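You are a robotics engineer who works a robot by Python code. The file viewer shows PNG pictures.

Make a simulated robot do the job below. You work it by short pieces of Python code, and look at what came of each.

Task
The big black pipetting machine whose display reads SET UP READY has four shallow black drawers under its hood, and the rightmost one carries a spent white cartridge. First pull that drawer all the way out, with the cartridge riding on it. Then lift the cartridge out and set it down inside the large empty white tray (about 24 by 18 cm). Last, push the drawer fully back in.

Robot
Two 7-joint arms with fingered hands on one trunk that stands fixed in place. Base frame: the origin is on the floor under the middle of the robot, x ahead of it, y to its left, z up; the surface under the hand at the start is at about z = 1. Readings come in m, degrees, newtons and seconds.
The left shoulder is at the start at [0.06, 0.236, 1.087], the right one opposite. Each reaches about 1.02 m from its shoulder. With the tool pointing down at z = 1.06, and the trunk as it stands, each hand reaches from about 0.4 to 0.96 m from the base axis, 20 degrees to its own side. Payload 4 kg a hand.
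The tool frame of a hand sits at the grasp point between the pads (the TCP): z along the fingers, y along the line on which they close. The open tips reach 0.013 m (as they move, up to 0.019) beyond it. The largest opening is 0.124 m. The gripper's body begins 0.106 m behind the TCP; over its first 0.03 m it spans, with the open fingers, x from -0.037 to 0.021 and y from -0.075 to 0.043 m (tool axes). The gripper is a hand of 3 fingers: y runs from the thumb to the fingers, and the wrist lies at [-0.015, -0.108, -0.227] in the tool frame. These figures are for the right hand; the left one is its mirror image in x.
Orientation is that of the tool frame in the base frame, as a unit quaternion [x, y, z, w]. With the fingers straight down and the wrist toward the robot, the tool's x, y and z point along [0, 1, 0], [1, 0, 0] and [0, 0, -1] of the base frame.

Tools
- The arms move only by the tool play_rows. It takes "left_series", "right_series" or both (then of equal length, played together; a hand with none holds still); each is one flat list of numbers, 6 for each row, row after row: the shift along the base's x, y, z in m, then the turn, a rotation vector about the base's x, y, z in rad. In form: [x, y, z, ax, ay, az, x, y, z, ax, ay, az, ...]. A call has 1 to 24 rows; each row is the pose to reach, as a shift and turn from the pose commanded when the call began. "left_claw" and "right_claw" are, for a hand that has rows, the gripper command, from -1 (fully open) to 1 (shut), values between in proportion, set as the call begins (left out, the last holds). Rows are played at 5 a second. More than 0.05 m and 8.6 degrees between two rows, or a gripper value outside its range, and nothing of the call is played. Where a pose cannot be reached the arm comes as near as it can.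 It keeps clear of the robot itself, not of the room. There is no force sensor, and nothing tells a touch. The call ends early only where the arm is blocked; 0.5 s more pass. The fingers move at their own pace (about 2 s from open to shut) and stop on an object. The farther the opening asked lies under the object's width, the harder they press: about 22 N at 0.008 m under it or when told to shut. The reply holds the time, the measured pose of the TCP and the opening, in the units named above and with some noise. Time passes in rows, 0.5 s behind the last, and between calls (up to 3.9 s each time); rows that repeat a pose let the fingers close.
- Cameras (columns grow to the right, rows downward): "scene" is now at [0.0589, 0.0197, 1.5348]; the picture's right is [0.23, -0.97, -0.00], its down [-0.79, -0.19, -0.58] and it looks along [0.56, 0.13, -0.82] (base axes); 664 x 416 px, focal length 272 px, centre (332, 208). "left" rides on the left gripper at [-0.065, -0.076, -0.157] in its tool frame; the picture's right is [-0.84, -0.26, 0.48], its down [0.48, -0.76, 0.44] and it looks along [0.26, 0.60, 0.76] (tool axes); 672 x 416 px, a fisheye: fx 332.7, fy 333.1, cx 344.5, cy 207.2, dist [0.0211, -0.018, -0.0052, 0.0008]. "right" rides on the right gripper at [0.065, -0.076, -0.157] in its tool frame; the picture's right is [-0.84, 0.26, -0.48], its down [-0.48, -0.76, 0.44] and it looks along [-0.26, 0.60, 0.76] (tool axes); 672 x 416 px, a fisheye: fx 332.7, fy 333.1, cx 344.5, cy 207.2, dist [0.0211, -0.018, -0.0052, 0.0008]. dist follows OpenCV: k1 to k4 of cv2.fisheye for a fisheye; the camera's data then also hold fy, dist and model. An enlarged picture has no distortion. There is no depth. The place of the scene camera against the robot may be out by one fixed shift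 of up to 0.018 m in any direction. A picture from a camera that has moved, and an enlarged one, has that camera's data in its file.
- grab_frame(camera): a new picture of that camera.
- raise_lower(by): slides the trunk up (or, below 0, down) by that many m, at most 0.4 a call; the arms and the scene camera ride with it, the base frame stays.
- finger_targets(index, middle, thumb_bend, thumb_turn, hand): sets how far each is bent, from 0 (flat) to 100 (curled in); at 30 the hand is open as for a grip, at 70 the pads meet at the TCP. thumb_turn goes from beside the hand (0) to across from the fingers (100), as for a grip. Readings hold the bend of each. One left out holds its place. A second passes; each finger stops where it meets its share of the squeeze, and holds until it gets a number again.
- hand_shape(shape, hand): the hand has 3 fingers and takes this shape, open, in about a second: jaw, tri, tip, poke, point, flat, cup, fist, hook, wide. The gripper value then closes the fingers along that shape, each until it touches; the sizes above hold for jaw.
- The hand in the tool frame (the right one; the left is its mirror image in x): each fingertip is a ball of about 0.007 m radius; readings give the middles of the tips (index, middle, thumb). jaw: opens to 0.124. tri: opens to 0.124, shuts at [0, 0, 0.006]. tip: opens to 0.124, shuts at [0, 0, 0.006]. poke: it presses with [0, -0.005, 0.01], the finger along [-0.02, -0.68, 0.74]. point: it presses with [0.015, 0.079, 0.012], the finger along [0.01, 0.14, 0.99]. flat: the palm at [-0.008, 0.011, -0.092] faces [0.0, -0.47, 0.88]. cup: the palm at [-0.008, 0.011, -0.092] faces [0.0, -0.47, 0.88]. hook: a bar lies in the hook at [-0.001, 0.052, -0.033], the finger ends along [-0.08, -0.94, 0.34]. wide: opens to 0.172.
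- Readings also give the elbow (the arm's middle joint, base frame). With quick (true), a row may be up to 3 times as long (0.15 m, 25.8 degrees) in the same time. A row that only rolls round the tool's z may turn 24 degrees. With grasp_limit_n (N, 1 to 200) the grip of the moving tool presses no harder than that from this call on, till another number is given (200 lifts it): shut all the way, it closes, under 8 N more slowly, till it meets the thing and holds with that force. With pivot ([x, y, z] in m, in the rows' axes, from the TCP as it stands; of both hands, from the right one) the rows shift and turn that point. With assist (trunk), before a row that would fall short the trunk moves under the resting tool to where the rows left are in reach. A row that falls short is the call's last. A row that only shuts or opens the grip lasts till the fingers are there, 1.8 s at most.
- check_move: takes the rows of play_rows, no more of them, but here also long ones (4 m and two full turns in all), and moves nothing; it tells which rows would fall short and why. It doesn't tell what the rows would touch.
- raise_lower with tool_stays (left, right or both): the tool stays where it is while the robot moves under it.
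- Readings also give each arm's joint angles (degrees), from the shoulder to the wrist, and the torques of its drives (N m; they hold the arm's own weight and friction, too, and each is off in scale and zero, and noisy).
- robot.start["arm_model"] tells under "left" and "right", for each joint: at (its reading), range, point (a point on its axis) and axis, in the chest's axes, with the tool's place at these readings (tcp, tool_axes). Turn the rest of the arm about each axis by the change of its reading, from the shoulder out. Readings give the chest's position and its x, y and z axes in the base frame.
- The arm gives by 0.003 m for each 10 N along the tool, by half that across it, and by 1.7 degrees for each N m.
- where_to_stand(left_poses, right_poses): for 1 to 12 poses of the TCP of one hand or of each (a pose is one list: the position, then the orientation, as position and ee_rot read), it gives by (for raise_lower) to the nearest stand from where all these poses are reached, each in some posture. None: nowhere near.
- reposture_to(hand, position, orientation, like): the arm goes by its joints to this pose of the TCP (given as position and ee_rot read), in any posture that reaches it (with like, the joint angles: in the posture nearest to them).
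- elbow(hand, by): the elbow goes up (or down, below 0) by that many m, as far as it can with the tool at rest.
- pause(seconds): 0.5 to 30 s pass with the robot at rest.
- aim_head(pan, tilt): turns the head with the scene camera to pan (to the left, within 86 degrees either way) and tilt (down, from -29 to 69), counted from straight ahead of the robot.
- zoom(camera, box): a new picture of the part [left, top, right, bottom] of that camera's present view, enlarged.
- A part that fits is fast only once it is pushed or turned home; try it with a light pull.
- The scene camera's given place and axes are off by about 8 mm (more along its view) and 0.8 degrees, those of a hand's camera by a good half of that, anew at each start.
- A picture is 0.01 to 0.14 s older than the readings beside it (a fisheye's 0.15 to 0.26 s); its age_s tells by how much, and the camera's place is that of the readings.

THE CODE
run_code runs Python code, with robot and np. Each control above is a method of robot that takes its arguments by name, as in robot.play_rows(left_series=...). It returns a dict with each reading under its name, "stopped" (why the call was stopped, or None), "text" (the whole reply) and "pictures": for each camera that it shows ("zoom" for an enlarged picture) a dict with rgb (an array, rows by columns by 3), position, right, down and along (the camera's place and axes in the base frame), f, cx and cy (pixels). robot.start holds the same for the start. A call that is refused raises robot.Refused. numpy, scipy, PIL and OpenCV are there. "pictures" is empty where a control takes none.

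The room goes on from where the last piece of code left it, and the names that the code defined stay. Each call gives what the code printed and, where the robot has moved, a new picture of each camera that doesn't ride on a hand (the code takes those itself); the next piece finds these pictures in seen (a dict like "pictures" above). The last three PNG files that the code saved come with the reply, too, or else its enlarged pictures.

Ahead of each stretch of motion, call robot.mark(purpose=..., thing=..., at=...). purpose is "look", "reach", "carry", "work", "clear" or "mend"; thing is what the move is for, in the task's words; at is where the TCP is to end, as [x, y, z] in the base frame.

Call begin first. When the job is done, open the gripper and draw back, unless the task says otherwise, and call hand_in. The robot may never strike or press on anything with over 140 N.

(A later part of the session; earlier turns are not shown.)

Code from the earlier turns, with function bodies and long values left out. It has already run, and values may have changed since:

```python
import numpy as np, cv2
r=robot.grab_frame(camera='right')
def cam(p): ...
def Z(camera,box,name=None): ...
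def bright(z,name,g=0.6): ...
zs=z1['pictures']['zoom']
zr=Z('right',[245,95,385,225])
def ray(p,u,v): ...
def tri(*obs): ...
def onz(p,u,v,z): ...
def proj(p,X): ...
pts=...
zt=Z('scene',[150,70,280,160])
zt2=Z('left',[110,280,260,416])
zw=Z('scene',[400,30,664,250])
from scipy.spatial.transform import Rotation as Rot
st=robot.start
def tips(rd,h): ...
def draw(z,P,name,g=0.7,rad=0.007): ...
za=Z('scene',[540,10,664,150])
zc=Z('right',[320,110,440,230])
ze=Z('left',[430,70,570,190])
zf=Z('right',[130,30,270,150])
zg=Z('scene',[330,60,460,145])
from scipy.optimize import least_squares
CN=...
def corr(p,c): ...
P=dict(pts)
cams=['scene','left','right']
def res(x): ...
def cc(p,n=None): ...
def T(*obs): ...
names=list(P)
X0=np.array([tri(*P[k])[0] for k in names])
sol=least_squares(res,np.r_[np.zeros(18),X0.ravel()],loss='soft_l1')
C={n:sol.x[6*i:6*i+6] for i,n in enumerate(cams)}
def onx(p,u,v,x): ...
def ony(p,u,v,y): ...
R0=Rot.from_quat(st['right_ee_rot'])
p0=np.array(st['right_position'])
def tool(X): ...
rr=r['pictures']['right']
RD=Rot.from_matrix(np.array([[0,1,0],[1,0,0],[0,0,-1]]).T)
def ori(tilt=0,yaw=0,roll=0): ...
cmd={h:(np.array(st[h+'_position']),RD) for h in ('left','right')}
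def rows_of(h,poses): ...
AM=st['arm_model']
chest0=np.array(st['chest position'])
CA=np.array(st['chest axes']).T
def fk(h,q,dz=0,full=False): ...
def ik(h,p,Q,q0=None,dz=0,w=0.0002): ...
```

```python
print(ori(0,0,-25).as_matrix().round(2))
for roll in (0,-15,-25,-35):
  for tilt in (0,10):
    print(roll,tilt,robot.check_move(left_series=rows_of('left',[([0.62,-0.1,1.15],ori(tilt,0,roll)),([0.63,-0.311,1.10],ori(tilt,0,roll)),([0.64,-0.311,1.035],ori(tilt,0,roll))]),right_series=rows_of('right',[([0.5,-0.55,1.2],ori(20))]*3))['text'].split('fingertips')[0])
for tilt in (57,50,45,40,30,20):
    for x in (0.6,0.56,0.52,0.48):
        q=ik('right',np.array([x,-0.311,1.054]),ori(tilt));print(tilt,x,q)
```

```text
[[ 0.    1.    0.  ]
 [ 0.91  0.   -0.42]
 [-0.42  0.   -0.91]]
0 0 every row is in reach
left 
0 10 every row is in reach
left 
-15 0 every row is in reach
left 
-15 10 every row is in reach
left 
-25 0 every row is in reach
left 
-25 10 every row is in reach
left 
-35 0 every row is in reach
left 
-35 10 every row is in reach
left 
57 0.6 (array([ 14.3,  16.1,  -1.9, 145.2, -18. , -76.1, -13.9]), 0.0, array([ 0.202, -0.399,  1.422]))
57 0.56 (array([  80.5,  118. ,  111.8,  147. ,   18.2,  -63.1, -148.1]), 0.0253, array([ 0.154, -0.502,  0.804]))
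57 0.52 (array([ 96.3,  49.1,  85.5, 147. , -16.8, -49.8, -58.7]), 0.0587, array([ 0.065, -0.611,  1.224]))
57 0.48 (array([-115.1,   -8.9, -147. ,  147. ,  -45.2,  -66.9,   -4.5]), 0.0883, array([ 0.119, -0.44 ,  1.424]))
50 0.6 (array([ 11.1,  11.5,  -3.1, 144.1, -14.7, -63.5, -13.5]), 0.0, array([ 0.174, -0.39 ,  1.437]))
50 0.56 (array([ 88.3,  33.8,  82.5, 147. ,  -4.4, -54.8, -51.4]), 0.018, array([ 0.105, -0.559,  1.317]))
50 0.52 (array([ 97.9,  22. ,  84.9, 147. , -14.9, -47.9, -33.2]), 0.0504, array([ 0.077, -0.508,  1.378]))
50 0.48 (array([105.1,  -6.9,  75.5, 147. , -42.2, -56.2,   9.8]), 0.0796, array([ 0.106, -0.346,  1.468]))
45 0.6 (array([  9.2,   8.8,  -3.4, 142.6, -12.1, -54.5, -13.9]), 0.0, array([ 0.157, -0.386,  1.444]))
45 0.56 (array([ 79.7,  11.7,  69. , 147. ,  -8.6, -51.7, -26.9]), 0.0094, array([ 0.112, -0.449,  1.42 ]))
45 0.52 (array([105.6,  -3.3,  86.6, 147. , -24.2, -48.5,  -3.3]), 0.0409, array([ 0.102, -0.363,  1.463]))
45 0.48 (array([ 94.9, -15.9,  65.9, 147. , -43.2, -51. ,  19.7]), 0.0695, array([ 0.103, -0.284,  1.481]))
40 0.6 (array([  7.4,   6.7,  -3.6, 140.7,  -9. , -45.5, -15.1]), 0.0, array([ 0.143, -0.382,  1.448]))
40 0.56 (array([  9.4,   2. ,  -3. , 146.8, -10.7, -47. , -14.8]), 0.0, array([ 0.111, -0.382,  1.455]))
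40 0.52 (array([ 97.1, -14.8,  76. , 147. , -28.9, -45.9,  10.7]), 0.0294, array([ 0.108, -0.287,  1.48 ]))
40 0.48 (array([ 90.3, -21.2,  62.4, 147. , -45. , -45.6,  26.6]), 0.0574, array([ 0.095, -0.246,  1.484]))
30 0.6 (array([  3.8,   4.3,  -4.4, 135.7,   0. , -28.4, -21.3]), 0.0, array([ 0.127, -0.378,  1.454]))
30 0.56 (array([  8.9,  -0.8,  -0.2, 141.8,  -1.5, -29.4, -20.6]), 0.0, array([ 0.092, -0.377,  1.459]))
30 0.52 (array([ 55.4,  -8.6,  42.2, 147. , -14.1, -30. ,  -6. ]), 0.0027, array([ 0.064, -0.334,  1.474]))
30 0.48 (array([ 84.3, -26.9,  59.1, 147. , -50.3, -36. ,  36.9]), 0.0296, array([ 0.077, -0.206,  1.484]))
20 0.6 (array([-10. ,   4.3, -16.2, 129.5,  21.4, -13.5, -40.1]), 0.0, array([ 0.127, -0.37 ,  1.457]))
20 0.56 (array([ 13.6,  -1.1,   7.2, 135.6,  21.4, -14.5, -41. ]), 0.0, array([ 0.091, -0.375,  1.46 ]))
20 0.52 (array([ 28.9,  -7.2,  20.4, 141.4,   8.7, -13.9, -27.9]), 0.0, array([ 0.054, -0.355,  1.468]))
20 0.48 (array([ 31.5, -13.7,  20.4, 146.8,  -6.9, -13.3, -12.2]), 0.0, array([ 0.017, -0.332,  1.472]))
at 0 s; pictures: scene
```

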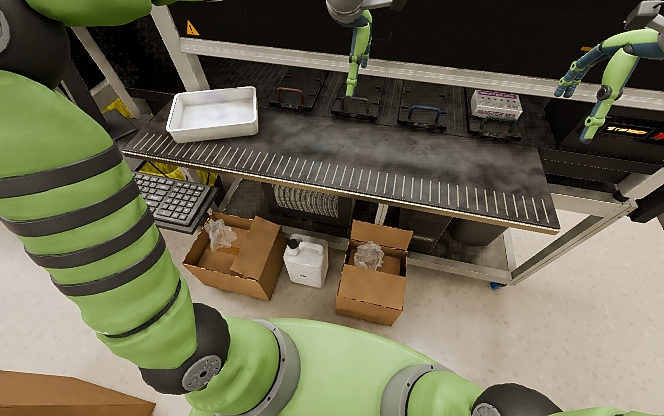

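```python
from scipy.spatial.transform import Slerp
def ease(n,k='both'):
    t=np.arange(1,n+1)/n
    if k=='both': return 0.5*(t+ (3*t**2-2*t**3)) if False else 3*t**2-2*t**3
    if k=='lin': return t
    if k=='in': return t**1.5
    if k=='out': return 1-(1-t)**1.5
def bez(Pts,s):
    Pts=[np.array(p,float) for p in Pts]
    while len(Pts)>1: Pts=[(1-s)*a+s*b for a,b in zip(Pts[:-1],Pts[1:])]
    return Pts[0]
def curve(h,ctrl,Q,n,k='both',rs=(0,1),start=None):
    p,R_=start or cmd[h];sl=Slerp([0,1],Rot.concatenate([R_,Q]))
    return [(bez([p]+list(ctrl),s),sl(float(np.clip((s-rs[0])/(rs[1]-rs[0]),0,1)))) for s in ease(n,k)]
def steps(h,poses):
    a=[cmd[h]]+list(poses)
    return round(max(np.linalg.norm(y[0]-x[0]) for x,y in zip(a,a[1:])),4),round(max(np.degrees((y[1]*x[1].inv()).magnitude()) for x,y in zip(a,a[1:])),2)
last=st
def play(left=None,right=None,lc=None,rc=None,**kw):
    global last
    a=dict(kw)
    if left is not None: a['left_series']=rows_of('left',left)
    if right is not None: a['right_series']=rows_of('right',right)
    if lc is not None: a['left_claw']=float(lc)
    if rc is not None: a['right_claw']=float(rc)
    o=robot.play_rows(**a);last=o
    for h,ps in (('left',left),('right',right)):
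        if ps is None: continue
        cmd[h]=(np.array(ps[-1][0],float),ps[-1][1])
        e=np.array(o[h+'_position'])-cmd[h][0]
        print(h,'t',o['t'],'pos',o[h+'_position'],'err',e.round(4),'rot err',np.degrees((Rot.from_quat(o[h+'_ee_rot'])*cmd[h][1].inv()).as_rotvec()).round(2),'gap',o[h+'_finger_gap'],'bend',o[h+'_bend'])
        print('   q',o[h+'_joint angles'],'tau',o[h+'_joint torques'])
    if o['stopped']: print('STOPPED',o['stopped'],o['text'])
    return o
def claw(g): return 1-g/0.062
HP=np.array([[0,.09,-.03],[0,.078,.012],[0,.05,-.105],[0,.03,-.13],[0,-.077,0],[0,-.075,-.106],[-.015,-.108,-.227],[.065,-.076,-.157]])
path=curve('right',[[0.60,-0.315,1.15],[0.64,-0.311,1.062],[0.725,-0.311,1.062]],ori(58),14)
print(steps('right',path))
for p,Q in path:
    W=p+Q.apply(HP);print(p.round(3),'xmax above 1.14',max([w[0] for w in W if w[2]>1.14]+[0]).__round__(3),'zmin',W[:,2].min().round(3))
ck=robot.check_move(right_series=rows_of('right',path))['text'];print(ck)
if 'every row' in ck:
    robot.mark(purpose='reach',thing='handle of the rightmost drawer',at=[0.789,-0.311,1.053])
    play(right=path,rc=claw(0.038))
    print(last['text'])
    r2=robot.grab_frame(camera='right')['pictures']['right'];bright(r2,'a.png')
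    zl2=Z('left',[540,0,672,170]);bright(zl2,'b.png')
    zs2=Z('scene',[440,60,600,200]);bright(zs2,'c.png')
```

```text
(np.float64(0.0281), np.float64(6.17))
[ 0.554 -0.318  1.235] xmax above 1.14 0.644 zmin 1.224
[ 0.56  -0.318  1.224] xmax above 1.14 0.648 zmin 1.216
[ 0.569 -0.317  1.207] xmax above 1.14 0.655 zmin 1.198
[ 0.58  -0.316  1.187] xmax above 1.14 0.662 zmin 1.171
[ 0.593 -0.315  1.163] xmax above 1.14 0.671 zmin 1.141
[ 0.608 -0.314  1.14 ] xmax above 1.14 0.685 zmin 1.11
[ 0.625 -0.313  1.117] xmax above 1.14 0.699 zmin 1.08
[ 0.642 -0.313  1.098] xmax above 1.14 0.699 zmin 1.053
[ 0.661 -0.312  1.082] xmax above 1.14 0.709 zmin 1.032
[ 0.679 -0.311  1.072] xmax above 1.14 0.72 zmin 1.016
[ 0.697 -0.311  1.066] xmax above 1.14 0.73 zmin 1.006
[ 0.711 -0.311  1.063] xmax above 1.14 0.739 zmin 1.0
[ 0.721 -0.311  1.062] xmax above 1.14 0.745 zmin 0.997
[ 0.725 -0.311  1.062] xmax above 1.14 0.747 zmin 0.997
every row is in reach
right fingertips at the last pose, as now bent (base frame): [[0.766, -0.302, 1.119], [0.766, -0.319, 1.119], [0.69, -0.31, 1.004]]
right t 7.6 pos [0.7246, -0.3098, 1.0642] err [-0.0004  0.0012  0.0022] rot err [ 0.07 -0.13  0.04] gap 0.0383 bend [58.0, 58.0, 58.0, 100.0]
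   q [58.9, 41.2, 58.9, 125.5, -12.1, -59.2, -47.9] tau [-5.63, -19.48, 8.56, -3.17, -0.61, -0.79, 0.03]
t: 7.6
left_position: [0.6186, 0.0896, 1.2169]
left_ee_rot: [0.708, 0.706, 0.0, -0.001]
left_finger_gap: 0.1235
left_shape: jaw
left_bend: [30.0, 30.0, 30.0, 98.0]
left_fingertips: [[-0.0076, 0.0687, 0.0054], [0.0094, 0.0683, 0.0048], [-0.0004, -0.0689, 0.0023]]
left_joint angles: [-27.5, 15.8, 1.4, 92.6, -42.5, 52.4, 42.8]
left_joint torques: [-6.05, -13.51, 2.91, -10.96, -0.27, -0.43, -0.01]
left_elbow: [0.1893, 0.3004, 1.4609]
right_position: [0.7246, -0.3098, 1.0642]
right_ee_rot: [0.618, 0.618, 0.344, 0.343]
right_finger_gap: 0.0383
right_shape: jaw
right_bend: [58.0, 58.0, 58.0, 100.0]
right_fingertips: [[0.008, 0.026, 0.005], [-0.0091, 0.0263, 0.0057], [0.0005, -0.0267, 0.0071]]
right_joint angles: [58.9, 41.2, 58.9, 125.5, -12.1, -59.2, -47.9]
right_joint torques: [-5.63, -19.48, 8.56, -3.17, -0.61, -0.79, 0.03]
right_elbow: [0.2316, -0.5406, 1.2835]
right joints allow a turn about the tool's z of: [330.0, -60.0]
trunk travel left (down, up): [-0.45, 0.14]
chest position: [0.0014, -0.0009, 1.0857]
chest axes: [[1.0, 0.0, -0.0018], [0.0, 1.0, 0.0007], [0.0018, -0.0007, 1.0]]
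head pan, tilt: [13.2, 54.5]
at 8 s; pictures: scene, a.png, b.png, c.png
```

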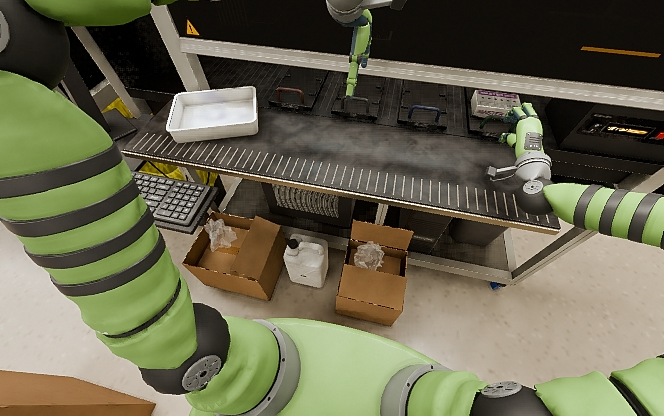

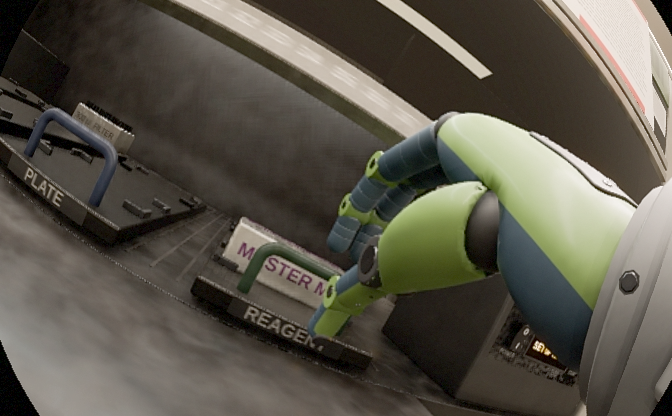

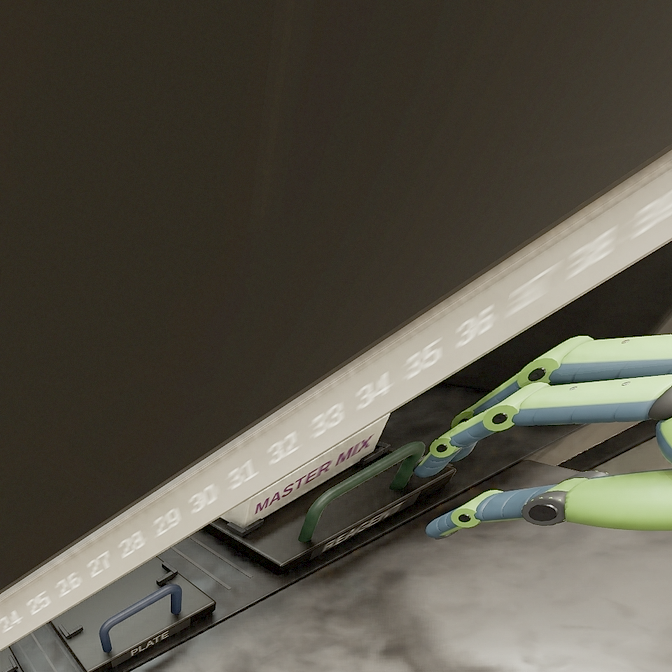

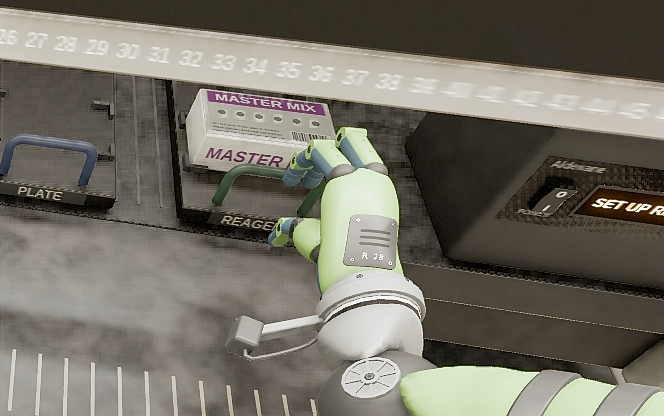

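```python
zr2=Z('right',[180,190,400,380]);CN[id(zr2)]='right';CN[id(r2)]='right';CN[id(zl2)]='left';CN[id(zs2)]='scene'
M=[[0.787,-0.271,1.014],[0.787,-0.351,1.014],[0.787,-0.283,1.054],[0.787,-0.311,1.054],[0.838,-0.248,1.054],[0.773,-0.238,1.014],[0.773,-0.383,1.014]]
draw(cc(zr2),M+list(tips(last,'right')),'a.png',rad=0.0055)
draw(cc(r2),[[0.745,y,1.155] for y in np.arange(-0.35,-0.1,0.04)],'b.png',rad=0.002)
zr3=Z('right',[60,130,300,290]);CN[id(zr3)]='right';bright(zr3,'c.png',0.5)
```

```text
a.png [229.8 330.6] 20.6
a.png [482.4 444.6] 18.9
a.png [343.8 217.8] 19.9
a.png [431. 262.] 19.3
a.png [234.2 141.5] 17.0
a.png [102.  291.3] 22.7
a.png [589.  508.4] 19.3
a.png [493.1 174.7] 23.3
a.png [551.6 207.5] 22.8
a.png [448.3 407.4] 27.1
b.png [443.3 179.6] 3.0
b.png [398.4 148.3] 3.1
b.png [347.7 114.8] 3.3
b.png [293.5  81.3] 3.4
b.png [239.5  50. ] 3.6
b.png [189.3  23. ] 3.8
b.png [145.1   1.2] 4.1
at 8 s; pictures: a.png, b.png, c.png
```

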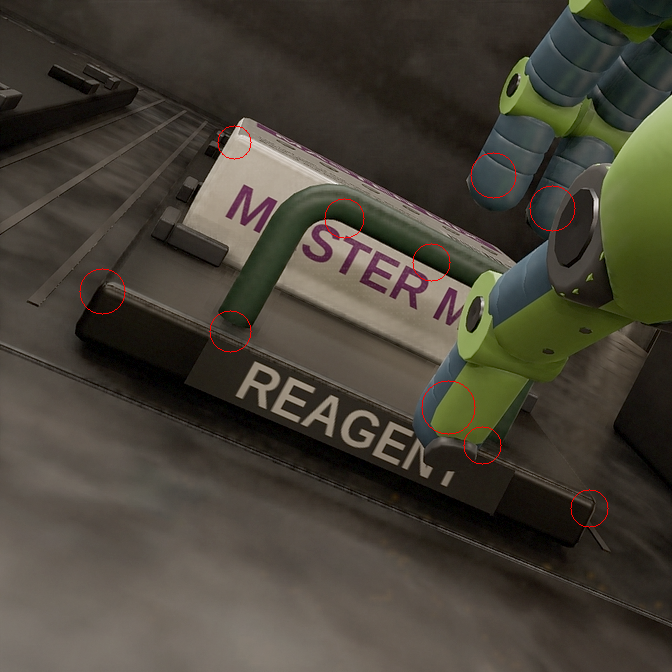

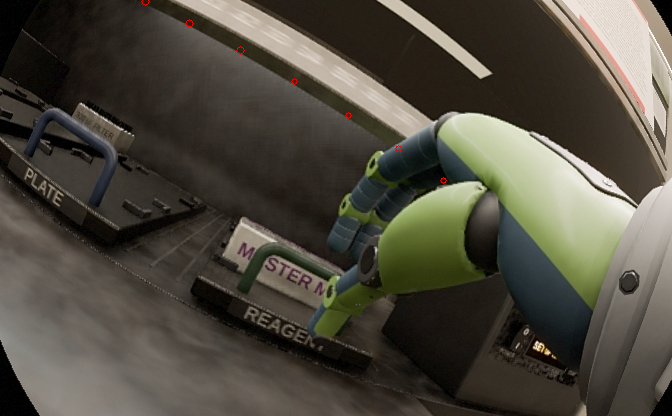

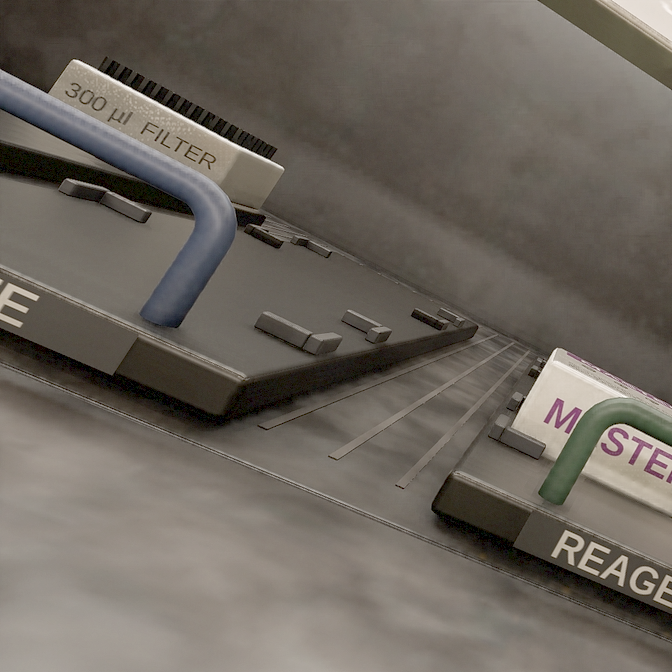

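```python
print('bar',onx(cc(zr2),350,205,0.787),onx(cc(zr2),435,249,0.787))
print('legL',T((zr2,235,321),(zr,205,374),(zs,234,303)))
print('R of REAGENT',T((zr2,237,394),(zr,196,437)))
print('M',T((zr2,225,218),(zr,241,224),(zs,215,224)))
print('label BL',T((zr2,186,384),(zr,160,419)),'BR',T((zr2,498,515),(zr,400,555)))
print('plate rear',ony(cc(zr3),478,324,-0.173).round(3))
print('hood',onx(cc(r2),296,75,0.745),onx(cc(r2),350,108,0.745))
Rn=Rot.from_quat(last['right_ee_rot']);pn=np.array(last['right_position'])
for nm,o in (('PIP',((zl2,502,417),(r2,373,165))),('DIP',((zl2,443,448),(r2,345,207))),('thumbMCP',((zl2,541,512),(r2,368,262))),('thumbIP',((zl2,464,518),(r2,329,295)))):
    X=T(*o);print(nm,X,Rn.inv().apply(X[0]-pn).round(4))
print('finger top',ony(cc(zl2),660,376,-0.302).round(4),ony(cc(zl2),560,383,-0.302).round(4))
```

```text
bar [ 0.787  -0.2828  1.0579] [ 0.787  -0.3102  1.0577]
legL (array([ 0.7838, -0.2706,  1.0173]), [0.0004, 0.0005, 0.0006])
R of REAGENT (array([ 0.7688, -0.2784,  1.0059]), [0.0001, 0.0001])
M (array([ 0.835 , -0.2574,  1.0314]), [0.0001, 0.0002, 0.0003])
label BL (array([ 0.7701, -0.2662,  1.0029]), [0.0001, 0.0001]) BR (array([ 0.7698, -0.3565,  1.0038]), [0.0005, 0.0005])
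plate rear [ 1.237 -0.173  1.02 ]
hood [ 0.745  -0.2291  1.1594] [ 0.745  -0.2691  1.1598]
PIP (array([ 0.7155, -0.2917,  1.1277]), [0.0002, 0.0002]) [ 0.0182  0.0491 -0.0412]
DIP (array([ 0.736 , -0.2944,  1.1024]), [0.0005, 0.0005]) [ 0.0154  0.0385 -0.0105]
thumbMCP (array([ 0.6697, -0.2957,  1.0805]), [0.0007, 0.0007]) [ 0.0142 -0.0152 -0.0552]
thumbIP (array([ 0.7034, -0.3003,  1.0568]), [0.0003, 0.0003]) [ 0.0095 -0.0175 -0.0141]
finger top [ 0.6756 -0.302   1.1472] [ 0.7073 -0.302   1.1398]
at 8 s; pictures: none, as the robot has not moved
```

```python
off=np.array([-0.0004,0.0012,0.0020])
G=np.array([0.7865,-0.311,1.0565])-off
robot.mark(purpose='reach',thing='handle of the rightmost drawer',at=[0.7865,-0.311,1.0565])
play(right=curve('right',[[0.755,G[1],1.060],G],ori(58),6))
play(right=[cmd['right']],rc=1)
print(last['right_fingertips'])
zr4=Z('right',[230,170,430,370]);bright(zr4,'a.png')
zl4=Z('left',[580,10,672,110]);bright(zl4,'b.png')
zs4=Z('scene',[450,70,570,160]);bright(zs4,'c.png')
```

```text
right t 9.4 pos [0.7866, -0.3111, 1.0556] err [-0.0003  0.0011  0.0011] rot err [ 0.01 -0.13 -0.18] gap 0.0383 bend [58.0, 58.0, 58.0, 100.0]
   q [52.7, 46.9, 55.9, 114.3, -12.7, -54.3, -49.7] tau [-6.93, -20.7, 9.23, -3.62, -0.68, -0.66, 0.06]
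right t 11.2 pos [0.7866, -0.313, 1.0531] err [-0.0003 -0.0008 -0.0014] rot err [ 0.04 -0.02 -0.07] gap 0.0079 bend [68.0, 67.0, 72.0, 100.0]
   q [52.7, 47.0, 55.9, 114.4, -12.7, -54.3, -49.7] tau [-7.0, -22.56, 10.66, -4.76, -1.13, -1.62, 0.03]
[[0.0073, 0.0112, 0.0051], [-0.0084, 0.0108, 0.0058], [-0.0018, -0.0087, 0.0082]]
at 11 s; pictures: scene, a.png, b.png, c.png
```

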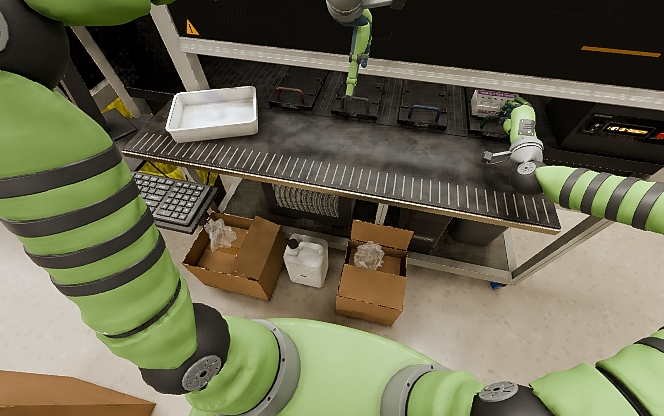

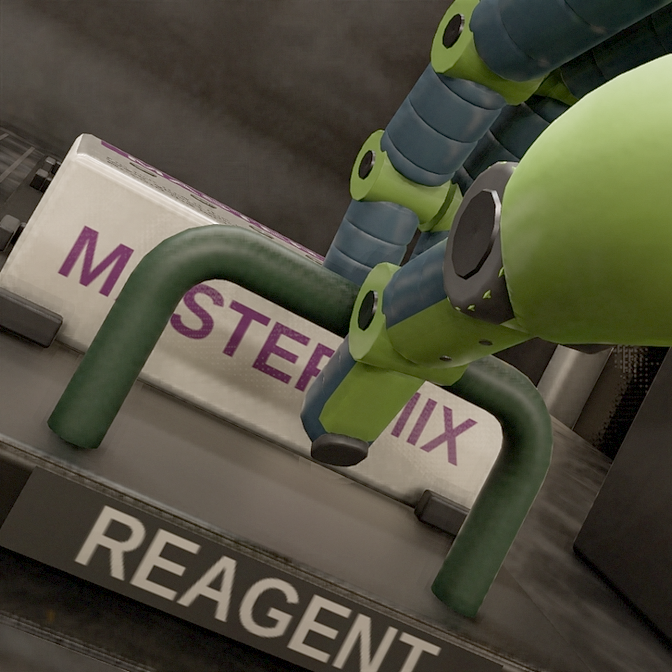

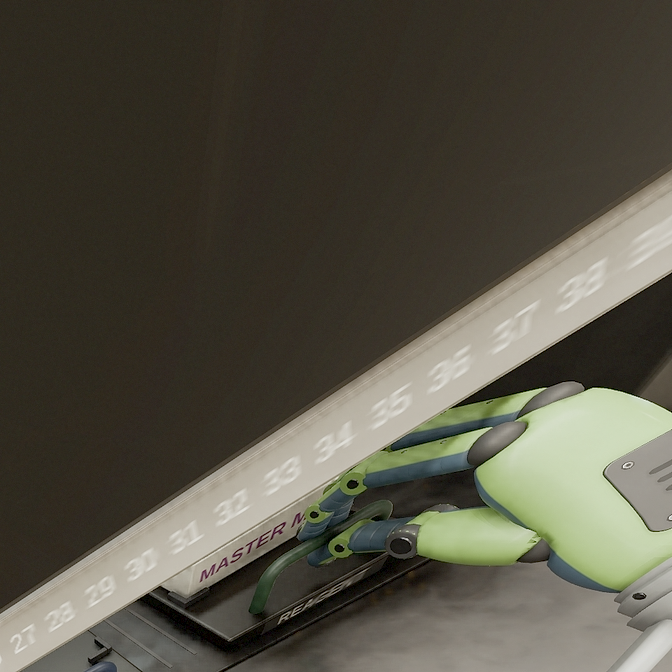

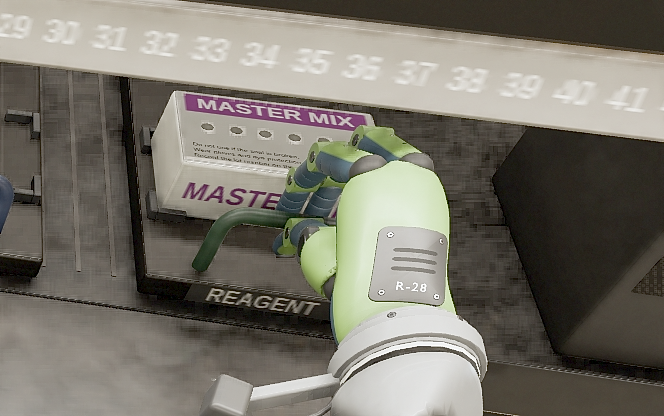

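```python
def tilt_at(x): return float(np.interp(x,[0.48,0.52,0.56,0.63,0.75,0.8],[20,27,35,46,58,58]))
ZP=G[2]-0.0012; YP=G[1]-0.0005
def pull_to(x,n,k='both'):
    x0=cmd['right'][0][0];z0=cmd['right'][0][2];y0=cmd['right'][0][1]
    return [(np.array([x0+(x-x0)*s,y0+(YP-y0)*min(1,3*s),z0+(ZP-z0)*min(1,3*s)]),ori(tilt_at(x0+(x-x0)*s))) for s in ease(n,k)]
path=pull_to(0.627,14)
print(robot.check_move(right_series=rows_of('right',path+[(np.array([x,YP,ZP]),ori(tilt_at(x))) for x in (0.6,0.58,0.56,0.54,0.52,0.5,0.48)]))['text'])
robot.mark(purpose='work',thing='rightmost drawer, pulled out',at=[0.627,-0.311,1.055])
play(right=path)
print(last['right_fingertips'])
zr4=Z('right',[230,170,430,370]);bright(zr4,'a.png')
r4=robot.grab_frame(camera='right')['pictures']['right'];bright(r4,'b.png')
zs4=Z('scene',[440,70,600,230]);bright(zs4,'c.png')
```

```text
every row is in reach
right fingertips at the last pose, as now bent (base frame): [[0.492, -0.305, 1.054], [0.492, -0.321, 1.054], [0.474, -0.313, 1.044]]
right t 14.5 pos [0.626, -0.3127, 1.054] err [-0.001   0.      0.0007] rot err [ 0.07 -0.35  0.03] gap 0.0068 bend [68.0, 67.0, 68.0, 100.0]
   q [70.7, 24.4, 66.4, 139.2, -1.3, -51.8, -42.0] tau [-4.88, -15.87, 8.28, -4.56, -1.11, -1.23, 0.22]
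[[0.009, 0.0106, 0.0044], [-0.0098, 0.0108, 0.0063], [0.0009, -0.0093, 0.0076]]
at 14 s; pictures: scene, a.png, b.png, c.png
```

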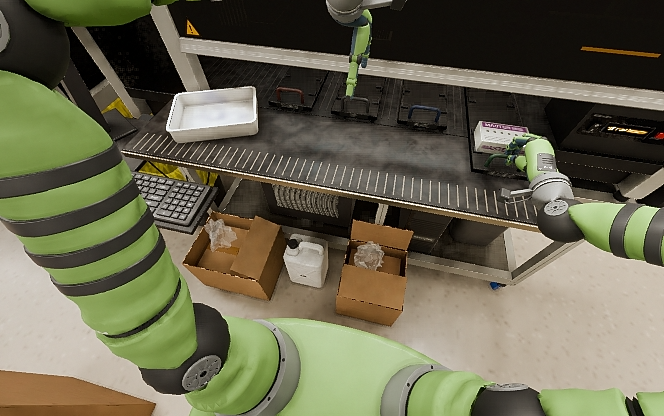

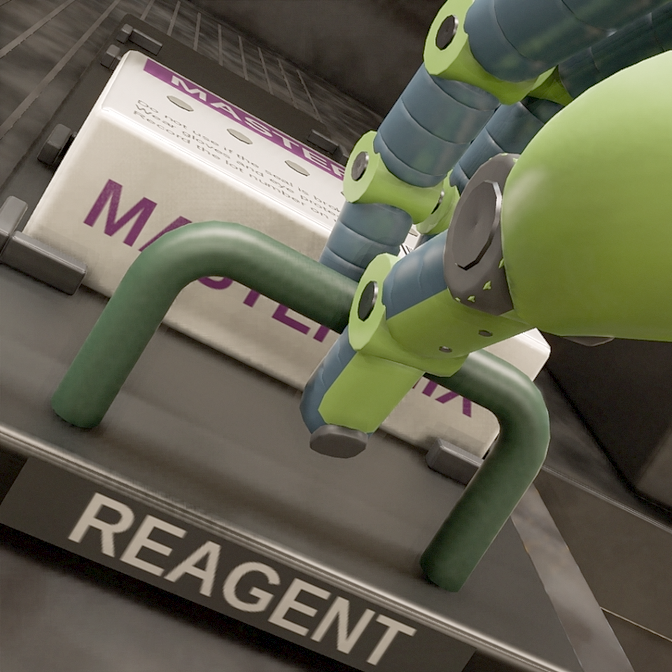

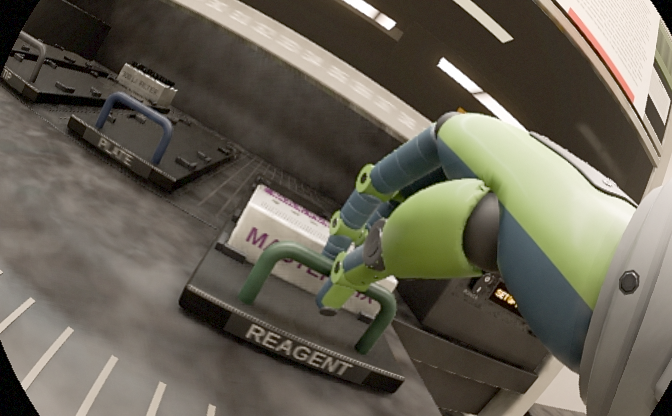

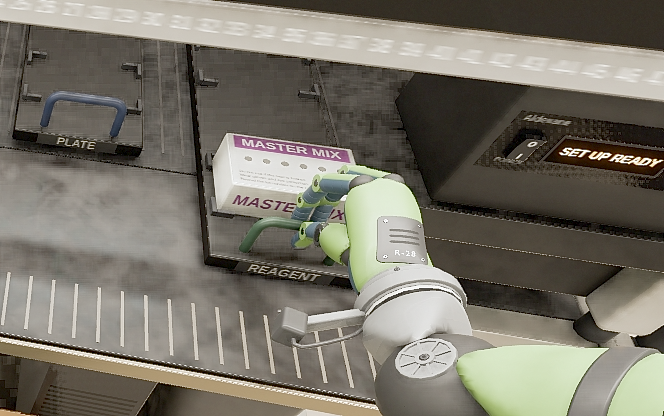

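```python
def jac(h,q):
    p0_,R0_=fk(h,q);J=np.zeros((6,7))
    for i in range(7):
        qq=np.array(q,float);qq[i]+=0.01;p1,R1=fk(h,qq)
        J[:3,i]=(p1-p0_)/np.radians(0.01);J[3:,i]=(R1*R0_.inv()).as_rotvec()/np.radians(0.01)
    return J
def dforce(h,a,b):
    J=jac(h,b[h+'_joint angles'])[:3];dt=np.array(b[h+'_joint torques'])-np.array(a[h+'_joint torques'])
    return np.linalg.lstsq(J.T,dt,rcond=None)[0].round(1)
robot.mark(purpose='work',thing='rightmost drawer, pulled out to its stop',at=[0.55,-0.311,1.055])
g0=last['right_finger_gap']
for i in range(6):
    prev=last
    play(right=pull_to(cmd['right'][0][0]-0.02,2,'lin'))
    ex=last['right_position'][0]-cmd['right'][0][0];F=dforce('right',prev,last)
    print('   dF',F,last['right_fingertips'])
    if ex>0.0012 or abs(last['right_finger_gap']-g0)>0.0025 or F[0]<-6 or last['stopped']: break
zr4=Z('right',[230,170,430,370]);bright(zr4,'a.png')
r4=robot.grab_frame(camera='right')['pictures']['right'];bright(r4,'b.png')
zs4=Z('scene',[440,90,620,250]);bright(zs4,'c.png')
```

```text
right t 15.3 pos [0.6056, -0.3123, 1.0528] err [-0.0014  0.0004 -0.0005] rot err [-0.08 -0.15 -0.03] gap 0.0062 bend [67.0, 67.0, 68.0, 100.0]
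   q [74.0, 19.2, 68.8, 141.2, 0.6, -48.3, -38.9] tau [-4.58, -13.66, 7.57, -4.51, -0.9, -0.77, 0.2]
   dF [ 8.4  1.5 -7.4] [[0.0094, 0.0112, 0.0048], [-0.0098, 0.0108, 0.0063], [-0.0002, -0.0091, 0.0067]]
right t 16.2 pos [0.5869, -0.3118, 1.0537] err [-0.0001  0.0009  0.0004] rot err [ 0.   -0.09  0.  ] gap 0.0059 bend [67.0, 67.0, 71.0, 100.0]
   q [79.2, 13.1, 72.5, 142.9, 0.6, -44.1, -33.9] tau [-3.87, -12.24, 5.91, -5.42, -0.51, -1.14, 0.13]
   dF [ 9.2 -0.8 -6.9] [[0.0094, 0.0112, 0.0048], [-0.0098, 0.0108, 0.0063], [0.0011, -0.0092, 0.007]]
right t 17.0 pos [0.5683, -0.3121, 1.0535] err [0.0013 0.0006 0.0002] rot err [ 0.15 -0.15  0.05] gap 0.0058 bend [67.0, 67.0, 71.0, 100.0]
   q [88.1, 6.2, 79.5, 144.3, -1.9, -39.7, -25.9] tau [-4.52, -9.43, 5.96, -5.9, -0.72, -1.3, 0.25]
   dF [ 20.8   3.8 -15.6] [[0.0094, 0.0112, 0.0048], [-0.0098, 0.0108, 0.0063], [0.0003, -0.0086, 0.0073]]
at 17 s; pictures: scene, a.png, b.png, c.png
```

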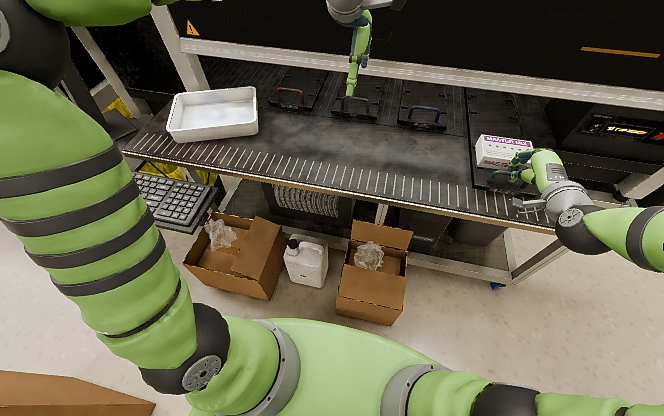

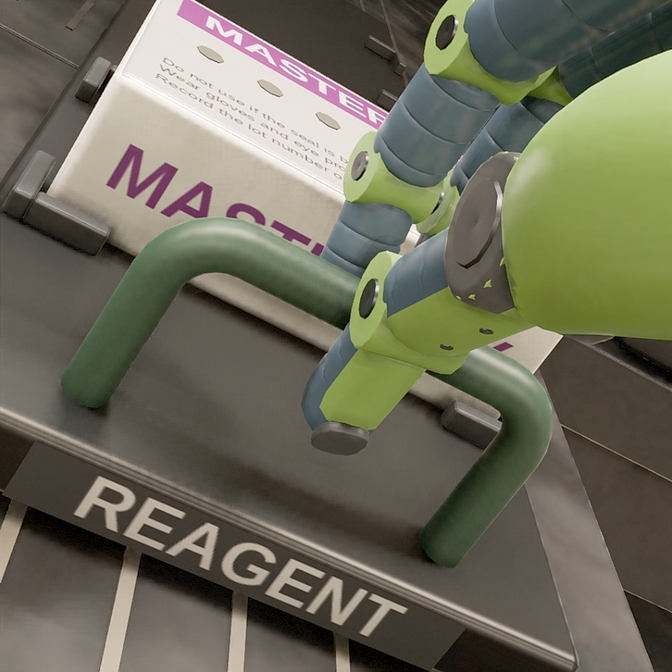

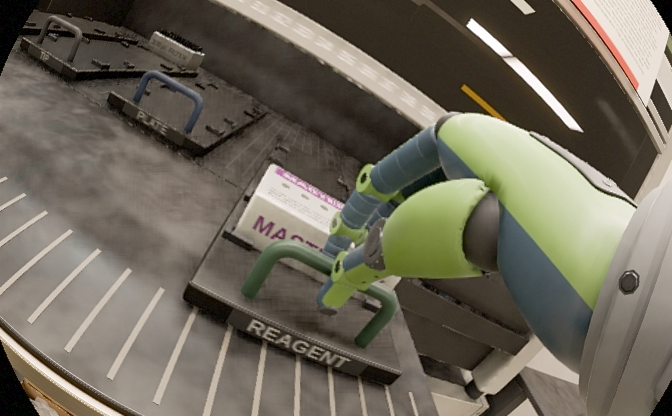

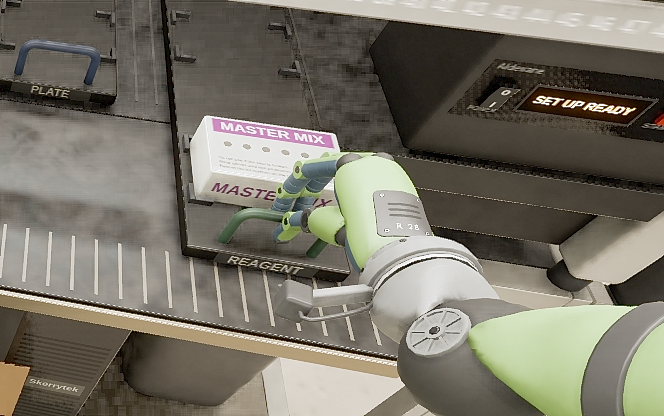

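```python
for i,d in enumerate((0.010,0.016,0.016,0.016,0.016)):
    prev=last
    play(right=pull_to(cmd['right'][0][0]-d,2,'lin'))
    ex=last['right_position'][0]-cmd['right'][0][0];F=dforce('right',prev,last)
    print('   dF',F,last['right_fingertips'])
    if ex>0.0025 or abs(last['right_finger_gap']-0.006)>0.0025 or last['stopped']: break
zr4=Z('right',[230,170,430,370]);bright(zr4,'a.png')
r4=robot.grab_frame(camera='right')['pictures']['right'];bright(r4,'b.png')
zs4=Z('scene',[440,90,620,250]);bright(zs4,'c.png')
```

```text
right t 17.9 pos [0.5566, -0.3112, 1.0527] err [-0.0004  0.0015 -0.0006] rot err [-0.08  0.27 -0.02] gap 0.0049 bend [67.0, 67.0, 71.0, 100.0]
   q [89.9, -3.4, 77.7, 145.1, -10.3, -37.6, -11.5] tau [-5.4, -7.09, 4.2, -6.43, -0.51, -1.54, 0.25]
   dF [ 15.    0.5 -12.1] [[0.0094, 0.0112, 0.0048], [-0.0098, 0.0108, 0.0063], [-0.0005, -0.008, 0.0065]]
right t 18.8 pos [0.5421, -0.3118, 1.0524] err [ 0.0011  0.0009 -0.0009] rot err [ 0.01 -0.23  0.26] gap 0.0044 bend [67.0, 67.0, 71.0, 100.0]
   q [83.1, -9.9, 68.3, 145.6, -18.5, -34.2, 0.2] tau [-4.25, -7.08, 1.95, -8.46, 0.05, -2.13, 0.21]
   dF [ 2.4 -4.3  0.7] [[0.0074, 0.0119, 0.0051], [-0.0098, 0.0108, 0.0063], [0.0009, -0.0075, 0.0069]]
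right t 19.6 pos [0.5257, -0.3133, 1.0536] err [ 0.0007 -0.0006  0.0003] rot err [-0.16  0.01 -0.04] gap 0.0059 bend [67.0, 67.0, 72.0, 100.0]
   q [77.0, -13.9, 61.4, 146.0, -23.6, -29.7, 7.2] tau [-4.61, -7.43, 1.45, -9.93, 0.18, -2.52, 0.23]
   dF [ 0.5 -0.9  2.5] [[0.0074, 0.0119, 0.0051], [-0.0098, 0.0108, 0.0063], [0.0017, -0.0073, 0.0076]]
right t 20.4 pos [0.5129, -0.3119, 1.0525] err [ 0.0039  0.0008 -0.0008] rot err [-0.23 -0.25  0.28] gap 0.0058 bend [67.0, 66.0, 73.0, 100.0]
   q [71.5, -16.0, 55.3, 146.3, -28.8, -25.8, 12.6] tau [-3.78, -7.93, 0.63, -7.23, 0.11, -1.55, 0.16]
   dF [-9.  -0.7  2. ] [[0.0074, 0.0119, 0.0051], [-0.0079, 0.0116, 0.006], [0.0015, -0.0057, 0.0081]]
at 20 s; pictures: scene, a.png, b.png, c.png
```

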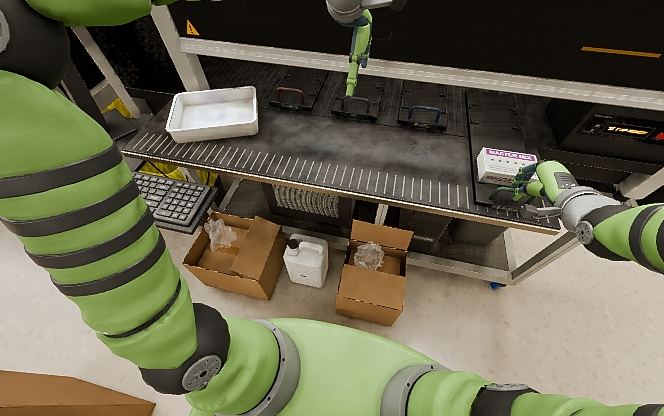

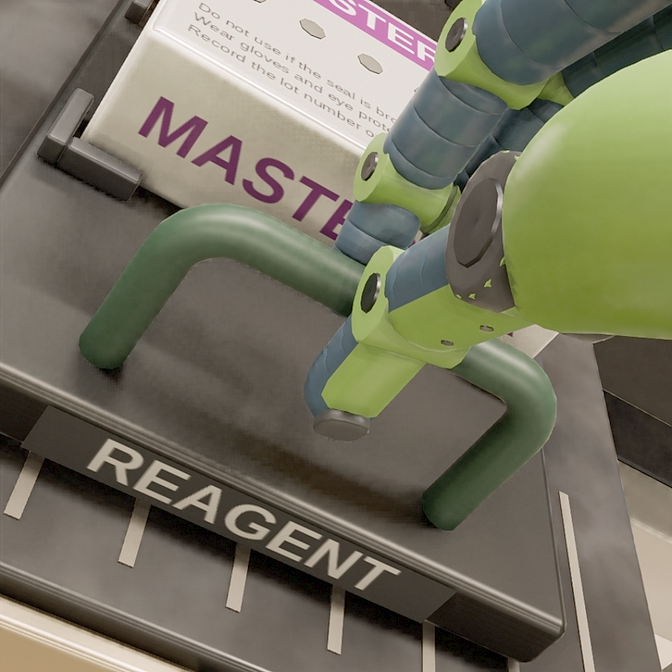

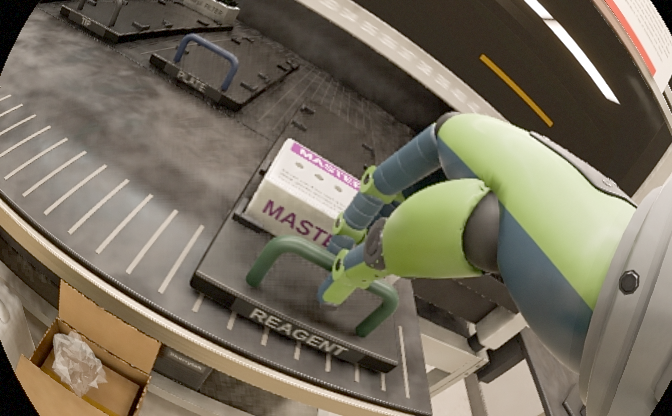

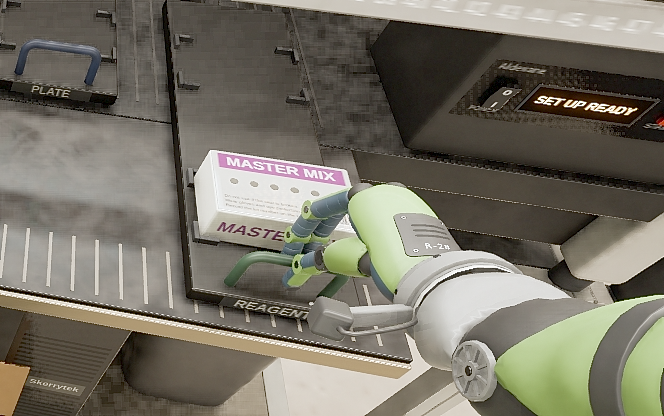

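```python
CN[id(zr4)]='right';CN[id(zs4)]='scene'
print('label BL',onz(cc(zr4),22,449,1.003),'BR',onz(cc(zr4),428,622,1.003),'legL',onz(cc(zr4),102,352,1.015))
print('scene drawer FL',onz(cc(zs4),190,290,1.014),'cart',[onz(cc(zs4),u,v,1.055) for u,v in ((216,203),(213,150),(347,168))])
zsA=Z('scene',[455,130,565,230])
p=cmd['right'][0].copy();p[0]-=0.005
path=curve('right',[p],ori(22),2,'lin')
print(robot.check_move(right_series=rows_of('right',path))['text'])
prev=last
play(right=path);print('   dF',dforce('right',prev,last),last['right_fingertips'])
zsB=Z('scene',[455,130,565,230]);bright(zsA,'a.png');bright(zsB,'b.png')
zr5=Z('right',[230,170,430,370]);bright(zr5,'c.png')
ga=cv2.cvtColor(zsA['rgb'],cv2.COLOR_RGB2GRAY);gb=cv2.cvtColor(zsB['rgb'],cv2.COLOR_RGB2GRAY)
tpl=ga[70:130,170:300];m=cv2.matchTemplate(gb,tpl,cv2.TM_CCOEFF_NORMED);print(cv2.minMaxLoc(m),cam(zsA),cam(zsB))
```

```text
label BL [ 0.4999 -0.2662  1.003 ] BR [ 0.5011 -0.3564  1.003 ] legL [ 0.5178 -0.2711  1.015 ]
scene drawer FL [ 0.5028 -0.2371  1.014 ] cart [array([ 0.5778, -0.2481,  1.055 ]), array([ 0.6518, -0.2512,  1.055 ]), array([ 0.6545, -0.3751,  1.055 ])]
every row is in reach
right fingertips at the last pose, as now bent (base frame): [[0.517, -0.305, 1.055], [0.517, -0.321, 1.054], [0.501, -0.311, 1.045]]
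right t 21.3 pos [0.5084, -0.3123, 1.0529] err [ 0.0044  0.0004 -0.0004] rot err [ 0.17 -0.19 -0.05] gap 0.0035 bend [64.0, 64.0, 74.0, 100.0]
   q [68.0, -16.4, 52.6, 145.0, -31.5, -20.5, 16.2] tau [-2.58, -8.58, 0.62, -5.09, 0.01, -0.43, 0.0]
   dF [-7.1 -0.5  1.4] [[0.0085, 0.0156, 0.0066], [-0.0078, 0.0151, 0.0086], [0.0, -0.0015, 0.0074]]
(-0.6383267045021057, 0.9704110622406006, (193, 239), (170, 70)) {'position': array([0.0605, 0.0195, 1.5346]), 'right': array([ 0.2288, -0.9735, -0.0011]), 'down': array([-0.7944, -0.186 , -0.5782]), 'along': array([ 0.5627,  0.1331, -0.8159]), 'f': 1131.0, 'cx': -408.5, 'cy': 324.5, 'age_s': 0.036} {'position': array([0.0618, 0.0195, 1.5346]), 'right': array([ 0.2288, -0.9735, -0.0013]), 'down': array([-0.7949, -0.186 , -0.5776]), 'along': array([ 0.562 ,  0.1332, -0.8163]), 'f': 1131.0, 'cx': -408.5, 'cy': 324.5, 'age_s': 0.033}
at 21 s; pictures: scene, a.png, b.png, c.png
```

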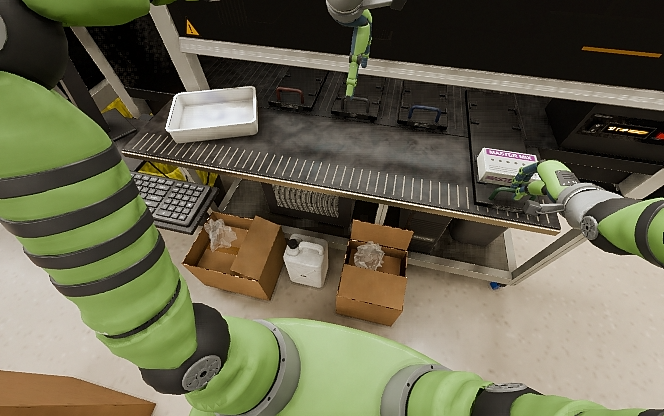

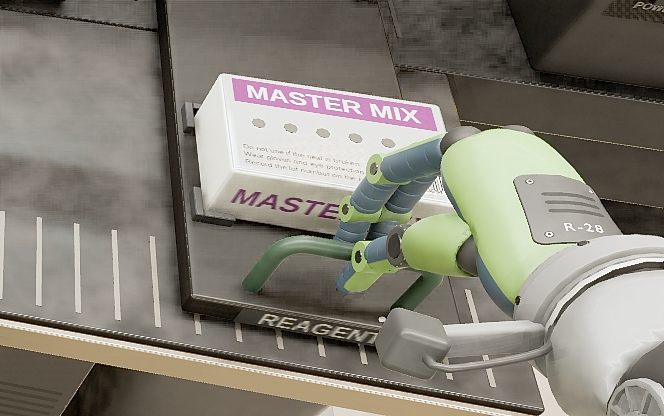

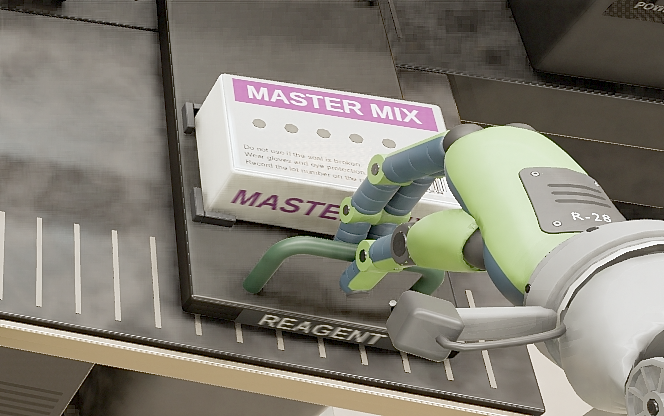

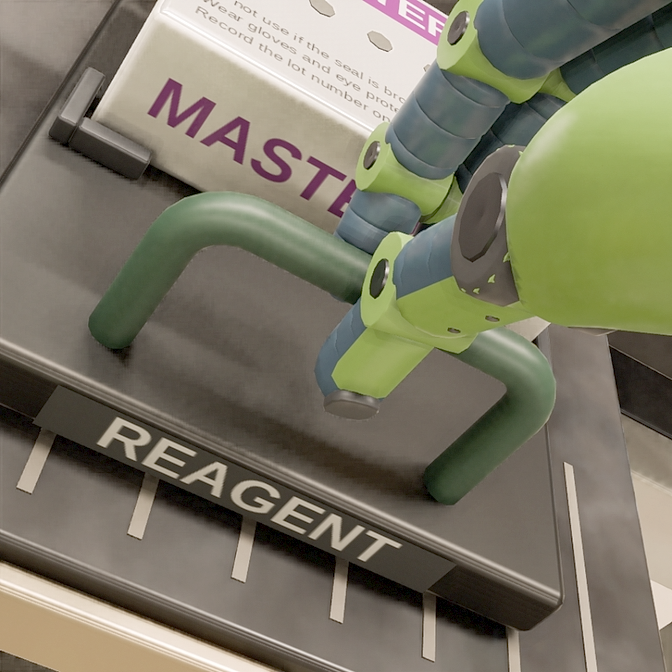

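```python
pr=cmd['right'][0].copy();Qr=cmd['right'][1]
a=pr+[0.007,0,0]
Rp=[(pr+[0.004,0,0],Qr),(a,Qr),(a,Qr)]
Rp+=curve('right',[a+[-0.02,0,0.07],[0.485,-0.33,1.15],[0.48,-0.53,1.15]],ori(22),12,start=(a,Qr))
N=22
Rp+=[Rp[-1]]*(N-len(Rp))
Lp=[cmd['left']]*5+curve('left',[[0.612,-0.12,1.215],[0.606,-0.3105,1.21],[0.6075,-0.3105,1.115]],ori(5),N-5)
print(steps('right',Rp),steps('left',Lp))
for (p,_),(q,_) in zip(Lp,Rp): print(p.round(3),q.round(3))
print(robot.check_move(left_series=rows_of('left',Lp),right_series=rows_of('right',Rp))['text'])
```

```text
(np.float64(0.0408), np.float64(0.0)) (np.float64(0.0448), np.float64(0.44))
[0.619 0.09  1.217] [ 0.508 -0.313  1.053]
[0.619 0.09  1.217] [ 0.511 -0.313  1.053]
[0.619 0.09  1.217] [ 0.511 -0.313  1.053]
[0.619 0.09  1.217] [ 0.51  -0.313  1.057]
[0.619 0.09  1.217] [ 0.507 -0.313  1.068]
[0.618 0.084 1.217] [ 0.503 -0.315  1.083]
[0.618 0.066 1.216] [ 0.498 -0.319  1.099]
[0.617 0.038 1.216] [ 0.494 -0.329  1.115]
[0.616 0.003 1.216] [ 0.49  -0.346  1.128]
[ 0.615 -0.037  1.214] [ 0.487 -0.373  1.138]
[ 0.613 -0.081  1.212] [ 0.484 -0.408  1.144]
[ 0.612 -0.126  1.209] [ 0.482 -0.449  1.148]
[ 0.611 -0.169  1.204] [ 0.481 -0.488  1.15 ]
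[ 0.609 -0.208  1.197] [ 0.48  -0.518  1.15 ]
[ 0.609 -0.241  1.188] [ 0.48 -0.53  1.15]
[ 0.608 -0.268  1.176] [ 0.48 -0.53  1.15]
[ 0.607 -0.287  1.163] [ 0.48 -0.53  1.15]
[ 0.607 -0.3    1.15 ] [ 0.48 -0.53  1.15]
[ 0.607 -0.307  1.137] [ 0.48 -0.53  1.15]
[ 0.607 -0.31   1.126] [ 0.48 -0.53  1.15]
[ 0.607 -0.31   1.118] [ 0.48 -0.53  1.15]
[ 0.608 -0.31   1.115] [ 0.48 -0.53  1.15]
every row is in reach
left fingertips at the last pose, as now bent (base frame): [[0.675, -0.317, 1.117], [0.675, -0.3, 1.117], [0.537, -0.309, 1.108]]
right fingertips at the last pose, as now bent (base frame): [[0.497, -0.521, 1.152], [0.497, -0.537, 1.15], [0.481, -0.529, 1.144]]
at 21 s; pictures: scene
```

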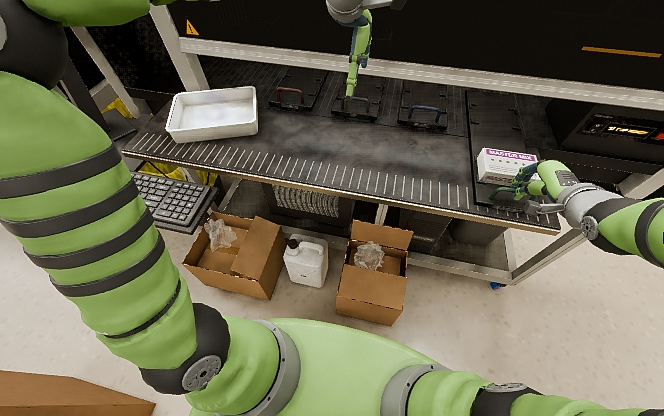

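```python
robot.mark(purpose='clear',thing='handle of the rightmost drawer',at=[0.48,-0.53,1.15])
play(right=Rp[:15],rc=claw(0.045))
zsC=Z('scene',[455,130,565,230]);CN[id(zsC)]='scene';bright(zsC,'a.png',0.9)
gc=cv2.cvtColor(zsC['rgb'],cv2.COLOR_RGB2GRAY);mm=cv2.minMaxLoc(cv2.matchTemplate(gc,tpl,cv2.TM_CCOEFF_NORMED));print(mm)
if abs(mm[3][1]-70)<6 and not last['stopped']:
    robot.mark(purpose='reach',thing='spent white cartridge',at=[0.608,-0.311,1.041])
    play(left=Lp[5:])
    l5=robot.grab_frame(camera='left')['pictures']['left'];bright(l5,'b.png',0.9)
    r5=robot.grab_frame(camera='right')['pictures']['right'];bright(r5,'c.png',0.9)
    CN[id(l5)]='left';CN[id(r5)]='right'
```

```text
right t 26.0 pos [0.4803, -0.5297, 1.1511] err [0.0003 0.0003 0.0011] rot err [ 0.24 -0.1   0.05] gap 0.0459 bend [55.0, 55.0, 55.0, 100.0]
   q [-42.4, -36.1, -55.1, 120.1, -47.7, 23.7, -1.8] tau [-0.42, 9.63, 8.16, -6.21, 0.13, -0.93, 0.06]
(-0.5961368083953857, 0.9666496515274048, (435, 153), (168, 70))
left t 30.4 pos [0.6055, -0.3094, 1.117] err [-0.002   0.0011  0.002 ] rot err [-0.01 -0.02  0.24] gap 0.1235 bend [30.0, 30.0, 30.0, 98.0]
   q [-54.3, 59.0, 0.0, 55.8, -51.3, 62.7, 70.6] tau [-7.05, -26.74, 0.98, -11.11, -0.49, -0.09, -0.05]
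at 30 s; pictures: scene, a.png, b.png, c.png
```

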